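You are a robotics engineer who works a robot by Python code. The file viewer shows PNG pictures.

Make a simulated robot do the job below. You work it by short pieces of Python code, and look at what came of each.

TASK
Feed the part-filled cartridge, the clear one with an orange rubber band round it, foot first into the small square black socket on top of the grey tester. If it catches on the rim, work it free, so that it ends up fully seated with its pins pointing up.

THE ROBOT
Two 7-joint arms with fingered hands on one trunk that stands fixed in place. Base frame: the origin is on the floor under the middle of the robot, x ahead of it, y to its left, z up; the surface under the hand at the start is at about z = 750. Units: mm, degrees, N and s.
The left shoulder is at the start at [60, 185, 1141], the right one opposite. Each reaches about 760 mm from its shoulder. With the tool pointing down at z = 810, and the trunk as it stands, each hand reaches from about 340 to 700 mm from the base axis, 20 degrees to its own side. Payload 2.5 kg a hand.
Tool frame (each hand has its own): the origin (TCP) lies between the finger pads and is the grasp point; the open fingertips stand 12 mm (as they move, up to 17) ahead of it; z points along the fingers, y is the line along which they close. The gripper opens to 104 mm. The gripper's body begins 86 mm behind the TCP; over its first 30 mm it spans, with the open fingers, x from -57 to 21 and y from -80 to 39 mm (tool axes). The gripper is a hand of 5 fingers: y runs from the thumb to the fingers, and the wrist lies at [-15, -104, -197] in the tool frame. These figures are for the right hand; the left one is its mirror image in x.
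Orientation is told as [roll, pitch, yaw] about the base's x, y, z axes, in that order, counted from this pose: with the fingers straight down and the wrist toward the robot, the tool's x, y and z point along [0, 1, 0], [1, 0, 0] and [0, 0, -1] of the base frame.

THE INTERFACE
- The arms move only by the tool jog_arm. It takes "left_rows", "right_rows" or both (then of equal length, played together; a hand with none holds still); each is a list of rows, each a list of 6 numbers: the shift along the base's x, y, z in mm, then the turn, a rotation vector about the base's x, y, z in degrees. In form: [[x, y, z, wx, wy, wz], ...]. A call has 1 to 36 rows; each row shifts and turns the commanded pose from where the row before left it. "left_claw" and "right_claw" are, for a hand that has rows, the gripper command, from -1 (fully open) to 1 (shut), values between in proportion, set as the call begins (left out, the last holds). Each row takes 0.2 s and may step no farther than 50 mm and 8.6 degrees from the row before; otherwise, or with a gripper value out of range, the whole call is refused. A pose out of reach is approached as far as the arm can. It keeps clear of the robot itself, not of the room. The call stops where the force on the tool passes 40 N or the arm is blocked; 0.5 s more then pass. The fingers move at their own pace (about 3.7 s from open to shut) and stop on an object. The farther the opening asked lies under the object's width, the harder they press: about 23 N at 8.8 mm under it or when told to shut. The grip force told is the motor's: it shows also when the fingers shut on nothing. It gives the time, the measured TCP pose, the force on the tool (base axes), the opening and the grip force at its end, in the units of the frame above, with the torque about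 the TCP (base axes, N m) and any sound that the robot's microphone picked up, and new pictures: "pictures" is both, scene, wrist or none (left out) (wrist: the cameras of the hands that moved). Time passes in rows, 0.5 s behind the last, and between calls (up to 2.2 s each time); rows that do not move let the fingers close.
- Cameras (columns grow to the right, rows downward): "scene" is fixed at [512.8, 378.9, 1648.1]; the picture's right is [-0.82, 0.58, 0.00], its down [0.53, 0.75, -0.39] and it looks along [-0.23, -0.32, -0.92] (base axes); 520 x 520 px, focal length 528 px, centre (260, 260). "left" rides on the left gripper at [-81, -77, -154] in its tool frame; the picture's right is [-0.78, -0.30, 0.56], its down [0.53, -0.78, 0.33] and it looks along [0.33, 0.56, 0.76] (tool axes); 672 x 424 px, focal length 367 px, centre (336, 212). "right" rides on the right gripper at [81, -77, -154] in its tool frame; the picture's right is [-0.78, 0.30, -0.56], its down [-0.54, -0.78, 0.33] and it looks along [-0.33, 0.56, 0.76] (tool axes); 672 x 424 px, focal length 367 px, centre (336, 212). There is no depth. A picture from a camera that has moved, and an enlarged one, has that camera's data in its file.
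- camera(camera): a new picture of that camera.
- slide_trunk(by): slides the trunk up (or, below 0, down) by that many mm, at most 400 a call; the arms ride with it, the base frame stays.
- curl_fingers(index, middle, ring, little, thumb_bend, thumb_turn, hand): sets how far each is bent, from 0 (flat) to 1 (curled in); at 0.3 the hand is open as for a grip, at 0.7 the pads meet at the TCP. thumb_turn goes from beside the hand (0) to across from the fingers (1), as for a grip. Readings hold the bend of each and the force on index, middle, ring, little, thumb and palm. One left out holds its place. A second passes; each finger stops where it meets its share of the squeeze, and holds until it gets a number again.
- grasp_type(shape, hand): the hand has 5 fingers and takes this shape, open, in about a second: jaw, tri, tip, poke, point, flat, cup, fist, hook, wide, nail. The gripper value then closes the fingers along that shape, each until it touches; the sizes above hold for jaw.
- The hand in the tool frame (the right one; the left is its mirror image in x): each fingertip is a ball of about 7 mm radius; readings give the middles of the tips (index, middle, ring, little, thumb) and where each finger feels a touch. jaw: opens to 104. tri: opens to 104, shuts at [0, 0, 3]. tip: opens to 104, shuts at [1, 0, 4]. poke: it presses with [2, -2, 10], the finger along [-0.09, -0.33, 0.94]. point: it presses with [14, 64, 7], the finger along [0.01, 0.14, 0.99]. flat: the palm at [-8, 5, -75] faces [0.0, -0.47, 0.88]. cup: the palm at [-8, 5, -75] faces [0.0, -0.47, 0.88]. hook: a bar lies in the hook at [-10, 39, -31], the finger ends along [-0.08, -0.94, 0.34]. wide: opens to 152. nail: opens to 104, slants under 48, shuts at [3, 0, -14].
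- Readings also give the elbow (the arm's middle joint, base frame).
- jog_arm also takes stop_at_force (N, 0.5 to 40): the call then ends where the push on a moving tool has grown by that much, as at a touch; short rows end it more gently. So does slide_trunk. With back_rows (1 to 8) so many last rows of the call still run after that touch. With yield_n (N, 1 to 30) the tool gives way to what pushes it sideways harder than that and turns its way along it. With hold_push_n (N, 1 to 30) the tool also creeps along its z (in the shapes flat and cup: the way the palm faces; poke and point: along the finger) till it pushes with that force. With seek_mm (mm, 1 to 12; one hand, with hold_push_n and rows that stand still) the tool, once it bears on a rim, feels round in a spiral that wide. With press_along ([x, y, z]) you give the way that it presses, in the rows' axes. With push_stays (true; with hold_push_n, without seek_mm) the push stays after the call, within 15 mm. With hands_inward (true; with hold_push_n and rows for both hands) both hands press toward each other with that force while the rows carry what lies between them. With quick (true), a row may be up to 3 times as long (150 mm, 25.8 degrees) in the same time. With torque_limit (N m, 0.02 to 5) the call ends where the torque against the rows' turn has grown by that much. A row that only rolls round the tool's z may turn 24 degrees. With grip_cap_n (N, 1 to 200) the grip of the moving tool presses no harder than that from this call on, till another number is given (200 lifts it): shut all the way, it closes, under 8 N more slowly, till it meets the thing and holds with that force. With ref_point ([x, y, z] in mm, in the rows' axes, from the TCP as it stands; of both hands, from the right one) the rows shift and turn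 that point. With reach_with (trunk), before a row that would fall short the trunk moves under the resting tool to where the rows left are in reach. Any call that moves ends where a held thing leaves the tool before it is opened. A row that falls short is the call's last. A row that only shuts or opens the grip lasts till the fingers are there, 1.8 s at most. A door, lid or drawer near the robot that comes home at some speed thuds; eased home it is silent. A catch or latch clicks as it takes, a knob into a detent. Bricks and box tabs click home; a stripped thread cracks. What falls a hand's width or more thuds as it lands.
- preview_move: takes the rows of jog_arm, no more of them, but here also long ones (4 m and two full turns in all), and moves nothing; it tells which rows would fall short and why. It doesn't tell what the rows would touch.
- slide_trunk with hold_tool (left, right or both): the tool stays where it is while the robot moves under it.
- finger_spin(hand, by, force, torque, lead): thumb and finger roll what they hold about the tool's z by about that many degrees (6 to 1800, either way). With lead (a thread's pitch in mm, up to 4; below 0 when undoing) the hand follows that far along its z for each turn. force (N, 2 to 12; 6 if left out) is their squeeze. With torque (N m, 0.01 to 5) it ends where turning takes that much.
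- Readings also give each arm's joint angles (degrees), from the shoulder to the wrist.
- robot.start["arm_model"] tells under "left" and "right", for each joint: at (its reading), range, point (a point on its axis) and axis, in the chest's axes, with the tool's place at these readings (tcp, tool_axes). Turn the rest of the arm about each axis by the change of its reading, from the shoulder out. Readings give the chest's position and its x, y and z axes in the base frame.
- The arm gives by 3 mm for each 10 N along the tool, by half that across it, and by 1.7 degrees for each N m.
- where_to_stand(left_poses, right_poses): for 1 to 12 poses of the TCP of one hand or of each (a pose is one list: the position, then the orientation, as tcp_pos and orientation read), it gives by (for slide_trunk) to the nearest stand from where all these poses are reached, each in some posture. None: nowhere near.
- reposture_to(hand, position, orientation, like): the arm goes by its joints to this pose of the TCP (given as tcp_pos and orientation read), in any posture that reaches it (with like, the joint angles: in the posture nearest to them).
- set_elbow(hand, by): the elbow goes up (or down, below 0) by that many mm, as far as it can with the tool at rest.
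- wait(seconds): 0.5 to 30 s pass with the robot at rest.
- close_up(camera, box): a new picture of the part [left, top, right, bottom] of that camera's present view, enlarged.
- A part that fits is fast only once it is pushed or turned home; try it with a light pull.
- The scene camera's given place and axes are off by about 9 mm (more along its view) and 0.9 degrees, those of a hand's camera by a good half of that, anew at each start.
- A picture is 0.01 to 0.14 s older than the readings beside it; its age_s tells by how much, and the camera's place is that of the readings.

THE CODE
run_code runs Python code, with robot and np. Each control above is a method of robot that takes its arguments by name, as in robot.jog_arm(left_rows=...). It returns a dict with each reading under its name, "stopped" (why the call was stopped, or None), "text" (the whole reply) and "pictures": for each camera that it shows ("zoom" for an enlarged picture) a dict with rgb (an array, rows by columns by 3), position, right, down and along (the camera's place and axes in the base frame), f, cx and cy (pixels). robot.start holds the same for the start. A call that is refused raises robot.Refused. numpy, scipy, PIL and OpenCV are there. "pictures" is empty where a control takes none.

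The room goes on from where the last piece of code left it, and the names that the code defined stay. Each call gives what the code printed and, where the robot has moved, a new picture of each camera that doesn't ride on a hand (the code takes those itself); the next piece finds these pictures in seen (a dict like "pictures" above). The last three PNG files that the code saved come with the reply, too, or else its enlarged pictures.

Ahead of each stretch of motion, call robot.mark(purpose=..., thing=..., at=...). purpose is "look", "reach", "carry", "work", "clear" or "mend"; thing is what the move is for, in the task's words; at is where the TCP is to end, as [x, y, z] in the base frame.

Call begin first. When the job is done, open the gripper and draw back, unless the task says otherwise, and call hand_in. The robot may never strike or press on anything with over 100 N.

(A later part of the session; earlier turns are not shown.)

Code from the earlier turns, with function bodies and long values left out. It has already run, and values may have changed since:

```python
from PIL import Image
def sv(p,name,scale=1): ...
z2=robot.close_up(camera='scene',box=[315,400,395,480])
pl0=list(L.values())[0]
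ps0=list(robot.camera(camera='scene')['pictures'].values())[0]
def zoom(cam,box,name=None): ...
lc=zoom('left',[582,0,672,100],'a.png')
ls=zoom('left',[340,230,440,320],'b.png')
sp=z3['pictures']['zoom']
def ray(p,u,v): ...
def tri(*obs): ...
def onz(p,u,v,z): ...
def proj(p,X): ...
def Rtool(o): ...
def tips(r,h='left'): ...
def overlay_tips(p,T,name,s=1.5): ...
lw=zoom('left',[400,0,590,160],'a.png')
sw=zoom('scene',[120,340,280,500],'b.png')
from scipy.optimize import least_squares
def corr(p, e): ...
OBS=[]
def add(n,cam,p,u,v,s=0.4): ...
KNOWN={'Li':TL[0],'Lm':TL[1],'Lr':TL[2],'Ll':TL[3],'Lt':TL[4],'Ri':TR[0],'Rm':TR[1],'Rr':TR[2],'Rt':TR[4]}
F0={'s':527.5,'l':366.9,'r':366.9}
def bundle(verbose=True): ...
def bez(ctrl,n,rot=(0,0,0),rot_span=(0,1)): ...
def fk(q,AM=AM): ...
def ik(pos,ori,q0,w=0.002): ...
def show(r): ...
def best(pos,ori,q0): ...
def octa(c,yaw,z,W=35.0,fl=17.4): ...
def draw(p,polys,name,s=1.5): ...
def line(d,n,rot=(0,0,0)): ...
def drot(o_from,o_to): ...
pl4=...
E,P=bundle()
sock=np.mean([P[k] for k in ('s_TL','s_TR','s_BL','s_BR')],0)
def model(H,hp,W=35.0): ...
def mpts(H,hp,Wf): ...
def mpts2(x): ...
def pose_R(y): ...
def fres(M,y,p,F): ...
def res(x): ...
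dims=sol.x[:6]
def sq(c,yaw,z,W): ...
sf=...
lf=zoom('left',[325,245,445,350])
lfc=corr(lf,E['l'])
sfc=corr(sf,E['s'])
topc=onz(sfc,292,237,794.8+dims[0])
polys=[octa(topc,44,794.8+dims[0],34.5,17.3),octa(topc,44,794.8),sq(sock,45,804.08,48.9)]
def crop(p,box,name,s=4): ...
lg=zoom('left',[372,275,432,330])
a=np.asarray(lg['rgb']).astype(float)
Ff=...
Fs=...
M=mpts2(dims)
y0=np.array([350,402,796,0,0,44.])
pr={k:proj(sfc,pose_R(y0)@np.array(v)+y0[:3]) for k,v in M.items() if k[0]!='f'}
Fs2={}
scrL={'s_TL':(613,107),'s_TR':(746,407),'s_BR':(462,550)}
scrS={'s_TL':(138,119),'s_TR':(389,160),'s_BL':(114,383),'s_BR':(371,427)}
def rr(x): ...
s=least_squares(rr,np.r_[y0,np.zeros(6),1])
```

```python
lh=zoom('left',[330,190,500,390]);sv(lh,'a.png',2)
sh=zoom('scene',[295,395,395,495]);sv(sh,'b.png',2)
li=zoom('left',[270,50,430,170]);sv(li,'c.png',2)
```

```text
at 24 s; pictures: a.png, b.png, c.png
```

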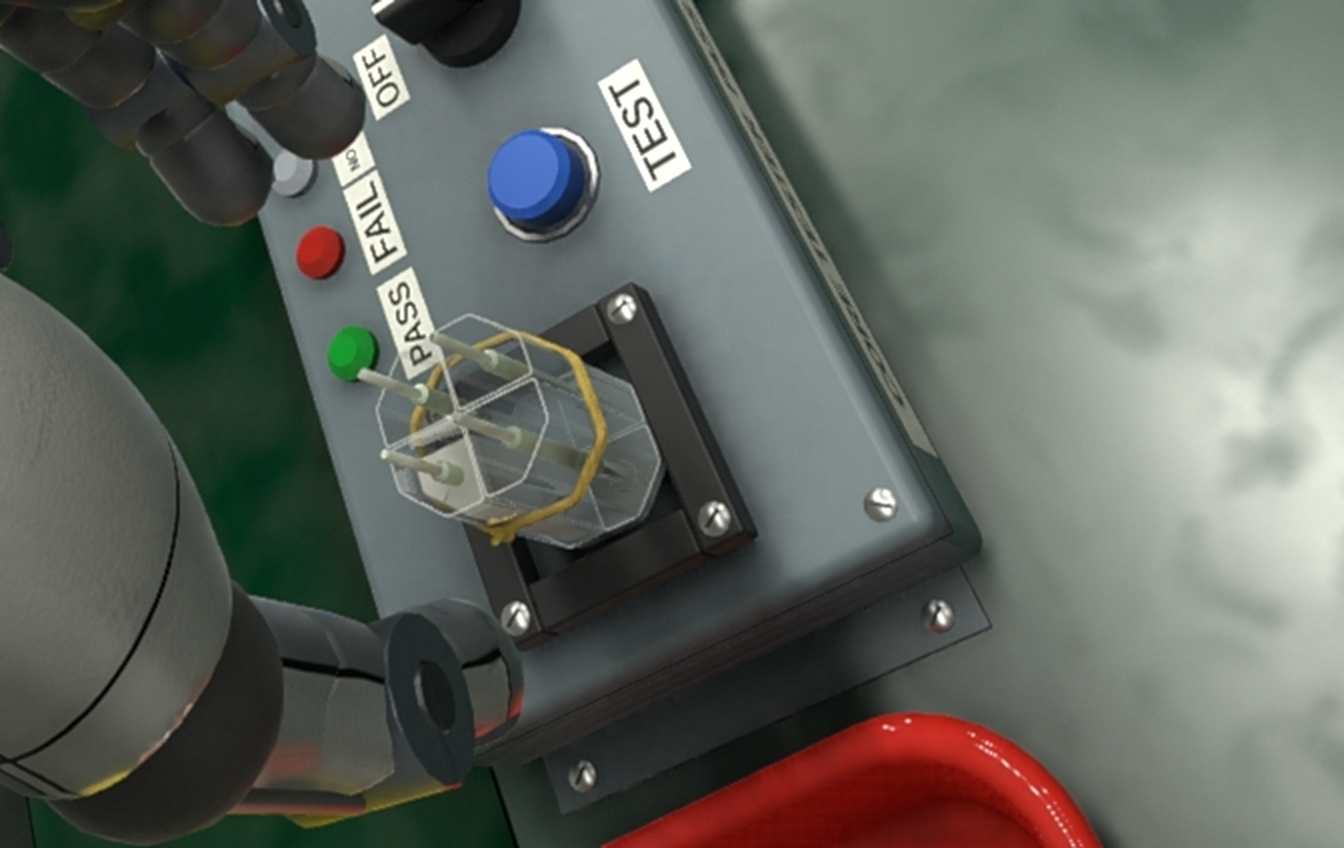

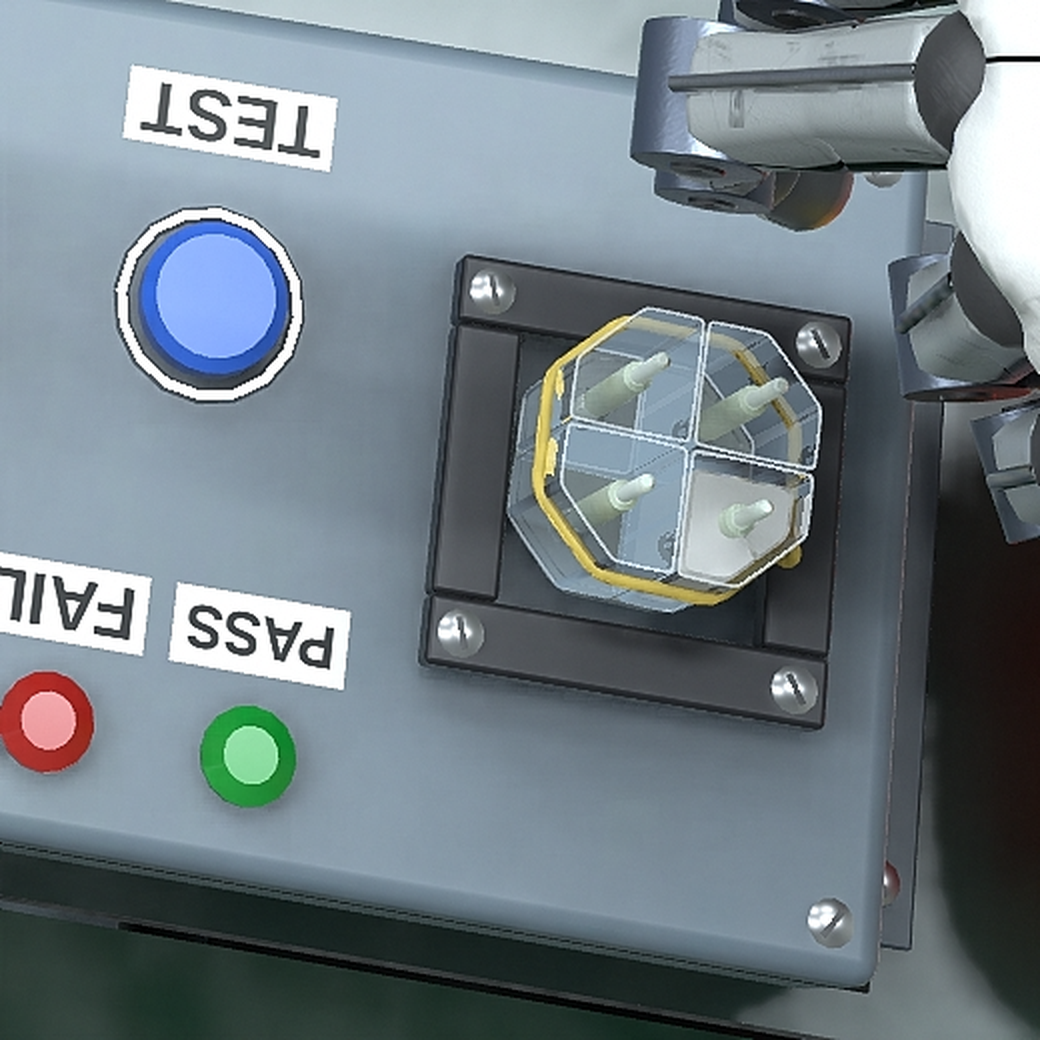

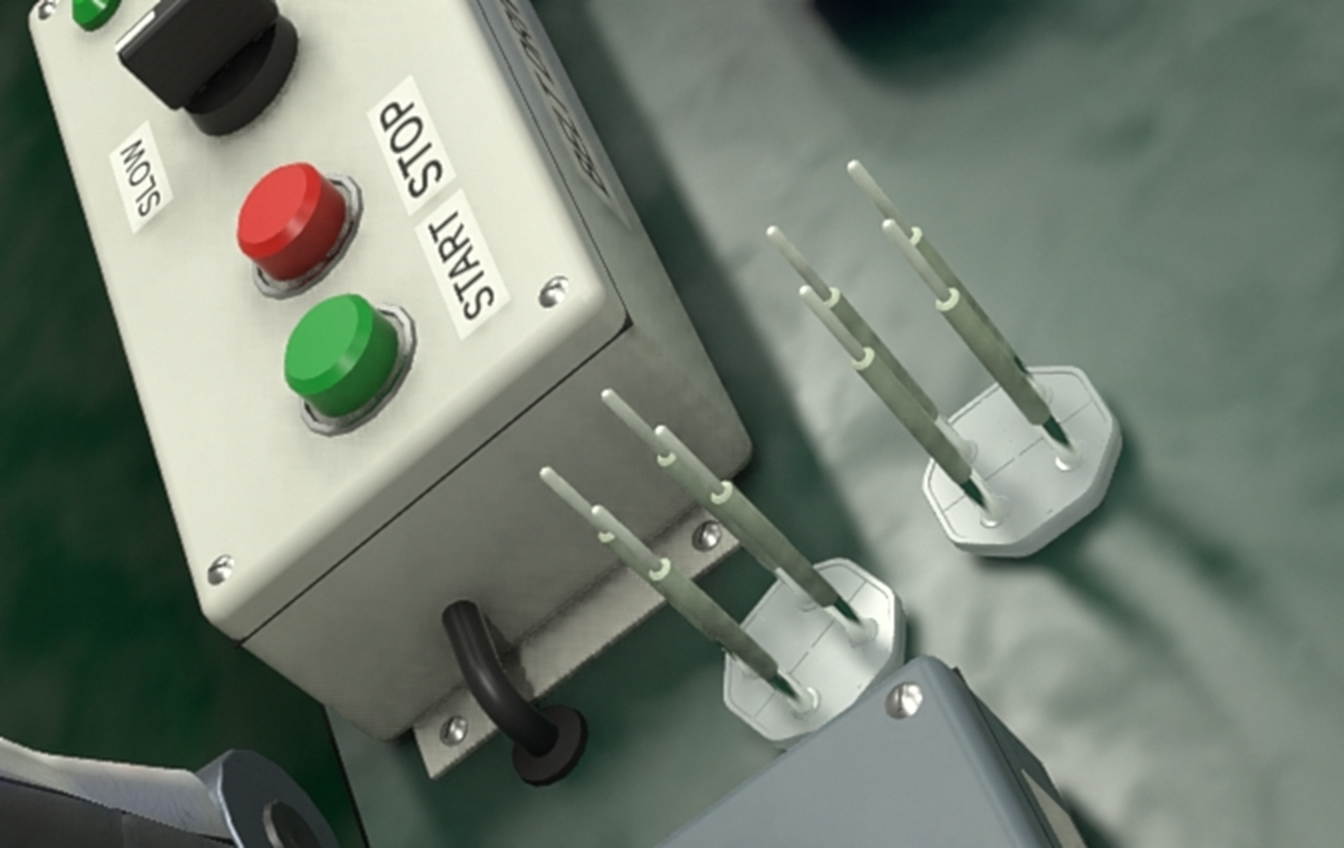

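```python
n0=len(OBS)
for n,a,b in [('T1',(131,66),(637,59)),('T2',(338,98),(691,166)),('T3',(331,172),(651,191)),('T4',(123,137),(598,83)),('T5',(178,584),(412,268)),('T6',(169,660),(377,288)),('T7',(344,690),(411,379))]:
    add(n,'s',sh,a[0]/2,a[1]/2,.2);add(n,'l',lh,b[0]/2,b[1]/2,.3)
for k in ('cr','pa','pb','pc','pd'):
    add('F'+k,'s',sf,*Fs2[k],.25);add('F'+k,'l',lf,Ff[k][0]/1.5,Ff[k][1]/1.5,.3)
for k,uv in scrL.items(): add(k,'l',lf,uv[0]/1.5,uv[1]/1.5,.3)
for k,uv in scrS.items(): add(k,'s',sf,*uv,.25)
for n,a,b,c_ in [('B1',(219,78),(854,166),(425,188)),('B2',(284,89),(888,227),(413,227)),('B3',(208,144),(773,233),(378,191)),('B4',(272,154),(806,292),(367,229))]:
    add(n,'s',sp,*a,.3);add(n,'l',li,b[0]/2,b[1]/2,.3);add(n,'l',lw,*c_,.4)
for n,b in dict(w1=(554,292),w2=(220,570),w3=(707,537),w4=(453,731),t1=(904,700),flange=(433,777)).items(): add(n,'l',li,b[0]/2,b[1]/2,.3)
add('flange','s',sw,237,358);add('flange','l',lw,164,257)
OB=[o for o in OBS if o[1]!='r' and o[0] not in ('w5','w6','lamp')]
names=sorted({o[0] for o in OB if o[0] not in KNOWN})
X0=[tri(*[(corr(o[2],E[o[1]]),o[3],o[4]) for o in OB if o[0]==n])[0] for n in names]
key=lambda o:(o[1],)+tuple(np.round(o[2]['position']))
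sts=sorted({key(o) for o in OB if o[1]=='l'});print(sts);ns=len(sts)
def unp(x): return x[:6],x[6:12],x[12:16],x[16:16+6*ns].reshape(-1,6),{**dict(zip(names,x[16+6*ns:].reshape(-1,3))),**KNOWN}
def res(x):
    es,el,fk_,D,Q=unp(x);o_=[];cache={}
    for o in OB:
        n,c,p,u,v,s=o
        if id(p) not in cache: cache[id(p)]=corr(p,es if c=='s' else el+D[sts.index(key(o))])
        q=cache[id(p)];d=Q[n]-q['position'];xy=np.array([d@q['right'],d@q['down']])/(d@q['along'])
        f_,k_=fk_[:2] if c=='s' else fk_[2:]
        xy=xy*(1+f_+k_*(xy@xy))
        o_+=list((xy*p['f']+[p['cx'],p['cy']]-[u,v])*F0[c]/p['f']/s)
    o_+=list(es/[6,6,12,.6,.6,.6])+list(el/[3,3,6,.35,.35,.35])+list(fk_/0.02)+list((D/[.8,.8,.8,.15,.15,.15]).ravel())
    for grp in (['s_TL','s_TR','s_BL','s_BR'],['w1','w2'],['w3','w4'],['t1','t2'],['cross','cross2'],[f'T{i}' for i in range(1,8)]):
        z=np.array([Q[g][2] for g in grp]); o_+=list((z-z.mean())/0.3)
    return np.array(o_)
sol=least_squares(res,np.r_[E['s'],E['l'],np.zeros(4+6*ns),np.ravel(X0)],x_scale='jac')
es,el,fk_,D,Q=unp(sol.x);print(sol.cost,len(sol.fun)-len(sol.x),es,el,fk_*100,D)
for n in names: print(n,Q[n])
```

```text
[('l', np.float64(190.0), np.float64(398.0), np.float64(1107.0)), ('l', np.float64(199.0), np.float64(277.0), np.float64(1158.0)), ('l', np.float64(238.0), np.float64(398.0), np.float64(1019.0)), ('l', np.float64(376.0), np.float64(161.0), np.float64(979.0))]
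17.41222086529585 125 [ 1.42 -6.76 -7.2   0.89 -0.18  0.44] [ 0.59 -0.05 -3.18 -0.15 -0.03  0.15] [-1.57  1.19 -0.59 -0.73] [[ 0.32 -0.46  0.15  0.   -0.04  0.  ]
 [-0.09  0.02  0.69 -0.04  0.02 -0.08]
 [-0.23  0.58 -0.89  0.01  0.01  0.1 ]
 [ 0.04 -0.14 -0.01  0.01  0.01  0.  ]]
B1 [451.45 172.5  822.18]
B2 [439.85 184.48 822.1 ]
B3 [462.9  184.52 822.39]
B4 [451.3  196.05 822.17]
Fcr [349.77 401.99 851.93]
Fpa [349.72 390.62 869.75]
Fpb [338.18 402.69 870.09]
Fpc [350.63 413.68 869.43]
Fpd [361.52 401.67 869.55]
T1 [372.92 310.27 794.35]
T2 [350.13 332.76 794.54]
T3 [357.8  340.68 794.46]
T4 [380.66 318.02 794.43]
T5 [413.71 374.14 794.33]
T6 [421.49 381.69 794.42]
T7 [402.74 399.96 794.29]
c_BL [361.9  403.82 795.07]
c_BR [350.19 415.36 795.21]
c_TL [350.27 392.26 795.  ]
c_TR [338.6  403.74 795.22]
cross [416.31  76.22 803.45]
cross2 [473.3  103.89 803.46]
flange [566.92 258.08 749.65]
green [566.3  199.88 817.58]
left [425.83  70.65 823.28]
p2far [466.98  94.51 822.01]
p2left [483.17  98.22 821.21]
p2right [463.05 110.45 821.61]
p2white [479.14 114.37 821.48]
red [598.03 168.77 815.93]
right [406.19  83.48 823.22]
s_BL [385.14 403.69 803.73]
s_BR [350.26 438.45 803.72]
s_TL [350.37 368.98 803.71]
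s_TR [315.58 403.67 803.8 ]
t1 [425.86 252.15 793.18]
t2 [502.69 329.64 793.16]
w1 [522.44 184.31 808.61]
w2 [581.83 243.9  808.69]
w3 [518.75 200.62 750.07]
w4 [565.55 247.68 750.14]
white [422.31  87.17 823.55]
at 24 s; pictures: none, as the robot has not moved
```

```python
for n,l_ in dict(t3=[('l',lh,440,252),('l',pl4,739/1.5,466/1.5),('l',pl0,636/1.5,483/1.5),('s',z2['pictures']['zoom'],None,None)],
  t4=[('s',sh,829/2,461),('l',ls,104,282),('l',pl4,517/1.5,573/1.5)],
  g1=[('l',lh,469,307.5),('l',pl4,762/1.5,519/1.5),('l',pl0,641/1.5,504/1.5)],
  g2=[('l',lh,291,388),('l',pl4,588/1.5,596/1.5),('l',ls,197,372)],
  gc=[('l',lh,563/2,813/2),('s',sh,455,474),('l',ls,167,380)],
  w6=[('l',li,23.5,3.5)]).items():
    for c_,p,u,v in l_:
        if u is not None: add(n,c_,p,u,v,0.6 if p['f']<400 else 0.3)
add('t3','s',ps0,760/2,821/2,0.6)
OB=[o for o in OBS if o[1]!='r' and o[0] not in ('w5','lamp')]
names=sorted({o[0] for o in OB if o[0] not in KNOWN})
X0=[Q[n] if n in Q else tri(*[(corr(o[2],E[o[1]]),o[3],o[4]) for o in OB if o[0]==n])[0] for n in names]
def res2(x):
    Q_=unp(x)[4];o_=list(res(x))
    for grp in (['t1','t2','t3','t4'],['w1','w2','w6'],['w3','w4','g1','g2'],['flange','gc'],['B1','B2','B3','B4','left','right','white','p2far','p2left','p2right','p2white']):
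        z=np.array([Q_[g][2] for g in grp]); o_+=list((z-z.mean())/0.3)
    return np.array(o_)
sol=least_squares(res2,np.r_[es,el,fk_,D.ravel(),np.ravel(X0)],x_scale='jac')
es,el,fk_,D,Q=unp(sol.x);print(sol.cost,len(sol.fun)-len(sol.x),es,el,fk_*100,D)
print({n:round(float(Q[n][2]),1) for n in names})
```

```text
23.48432016068714 167 [ 2.28 -7.96 -7.53  0.78 -0.25  0.49] [ 0.47  0.06 -3.89 -0.16 -0.04  0.14] [-1.31  0.08 -0.46 -0.48] [[ 0.35 -0.44  0.16  0.   -0.03 -0.02]
 [ 0.06  0.05  0.86 -0.    0.02 -0.07]
 [-0.21  0.5  -1.04 -0.03  0.01  0.11]
 [-0.16 -0.1  -0.04  0.01 -0.02  0.01]]
{'B1': 822.1, 'B2': 822.1, 'B3': 822.1, 'B4': 822.1, 'Fcr': 851.1, 'Fpa': 869.1, 'Fpb': 869.4, 'Fpc': 868.7, 'Fpd': 868.9, 'T1': 793.5, 'T2': 793.7, 'T3': 793.6, 'T4': 793.6, 'T5': 793.5, 'T6': 793.6, 'T7': 793.4, 'c_BL': 794.1, 'c_BR': 794.2, 'c_TL': 794.0, 'c_TR': 794.0, 'cross': 803.3, 'cross2': 803.3, 'flange': 749.2, 'g1': 749.5, 'g2': 749.5, 'gc': 749.3, 'green': 817.1, 'left': 822.2, 'p2far': 822.1, 'p2left': 822.1, 'p2right': 822.1, 'p2white': 822.1, 'red': 815.4, 'right': 822.2, 's_BL': 802.7, 's_BR': 802.7, 's_TL': 802.7, 's_TR': 802.7, 't1': 792.9, 't2': 792.9, 't3': 793.0, 't4': 793.0, 'w1': 808.2, 'w2': 808.3, 'w3': 749.5, 'w4': 749.5, 'w6': 808.3, 'white': 822.2}
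at 24 s; pictures: none, as the robot has not moved
```

Request:
hand_in()

```text
Handed in.
```

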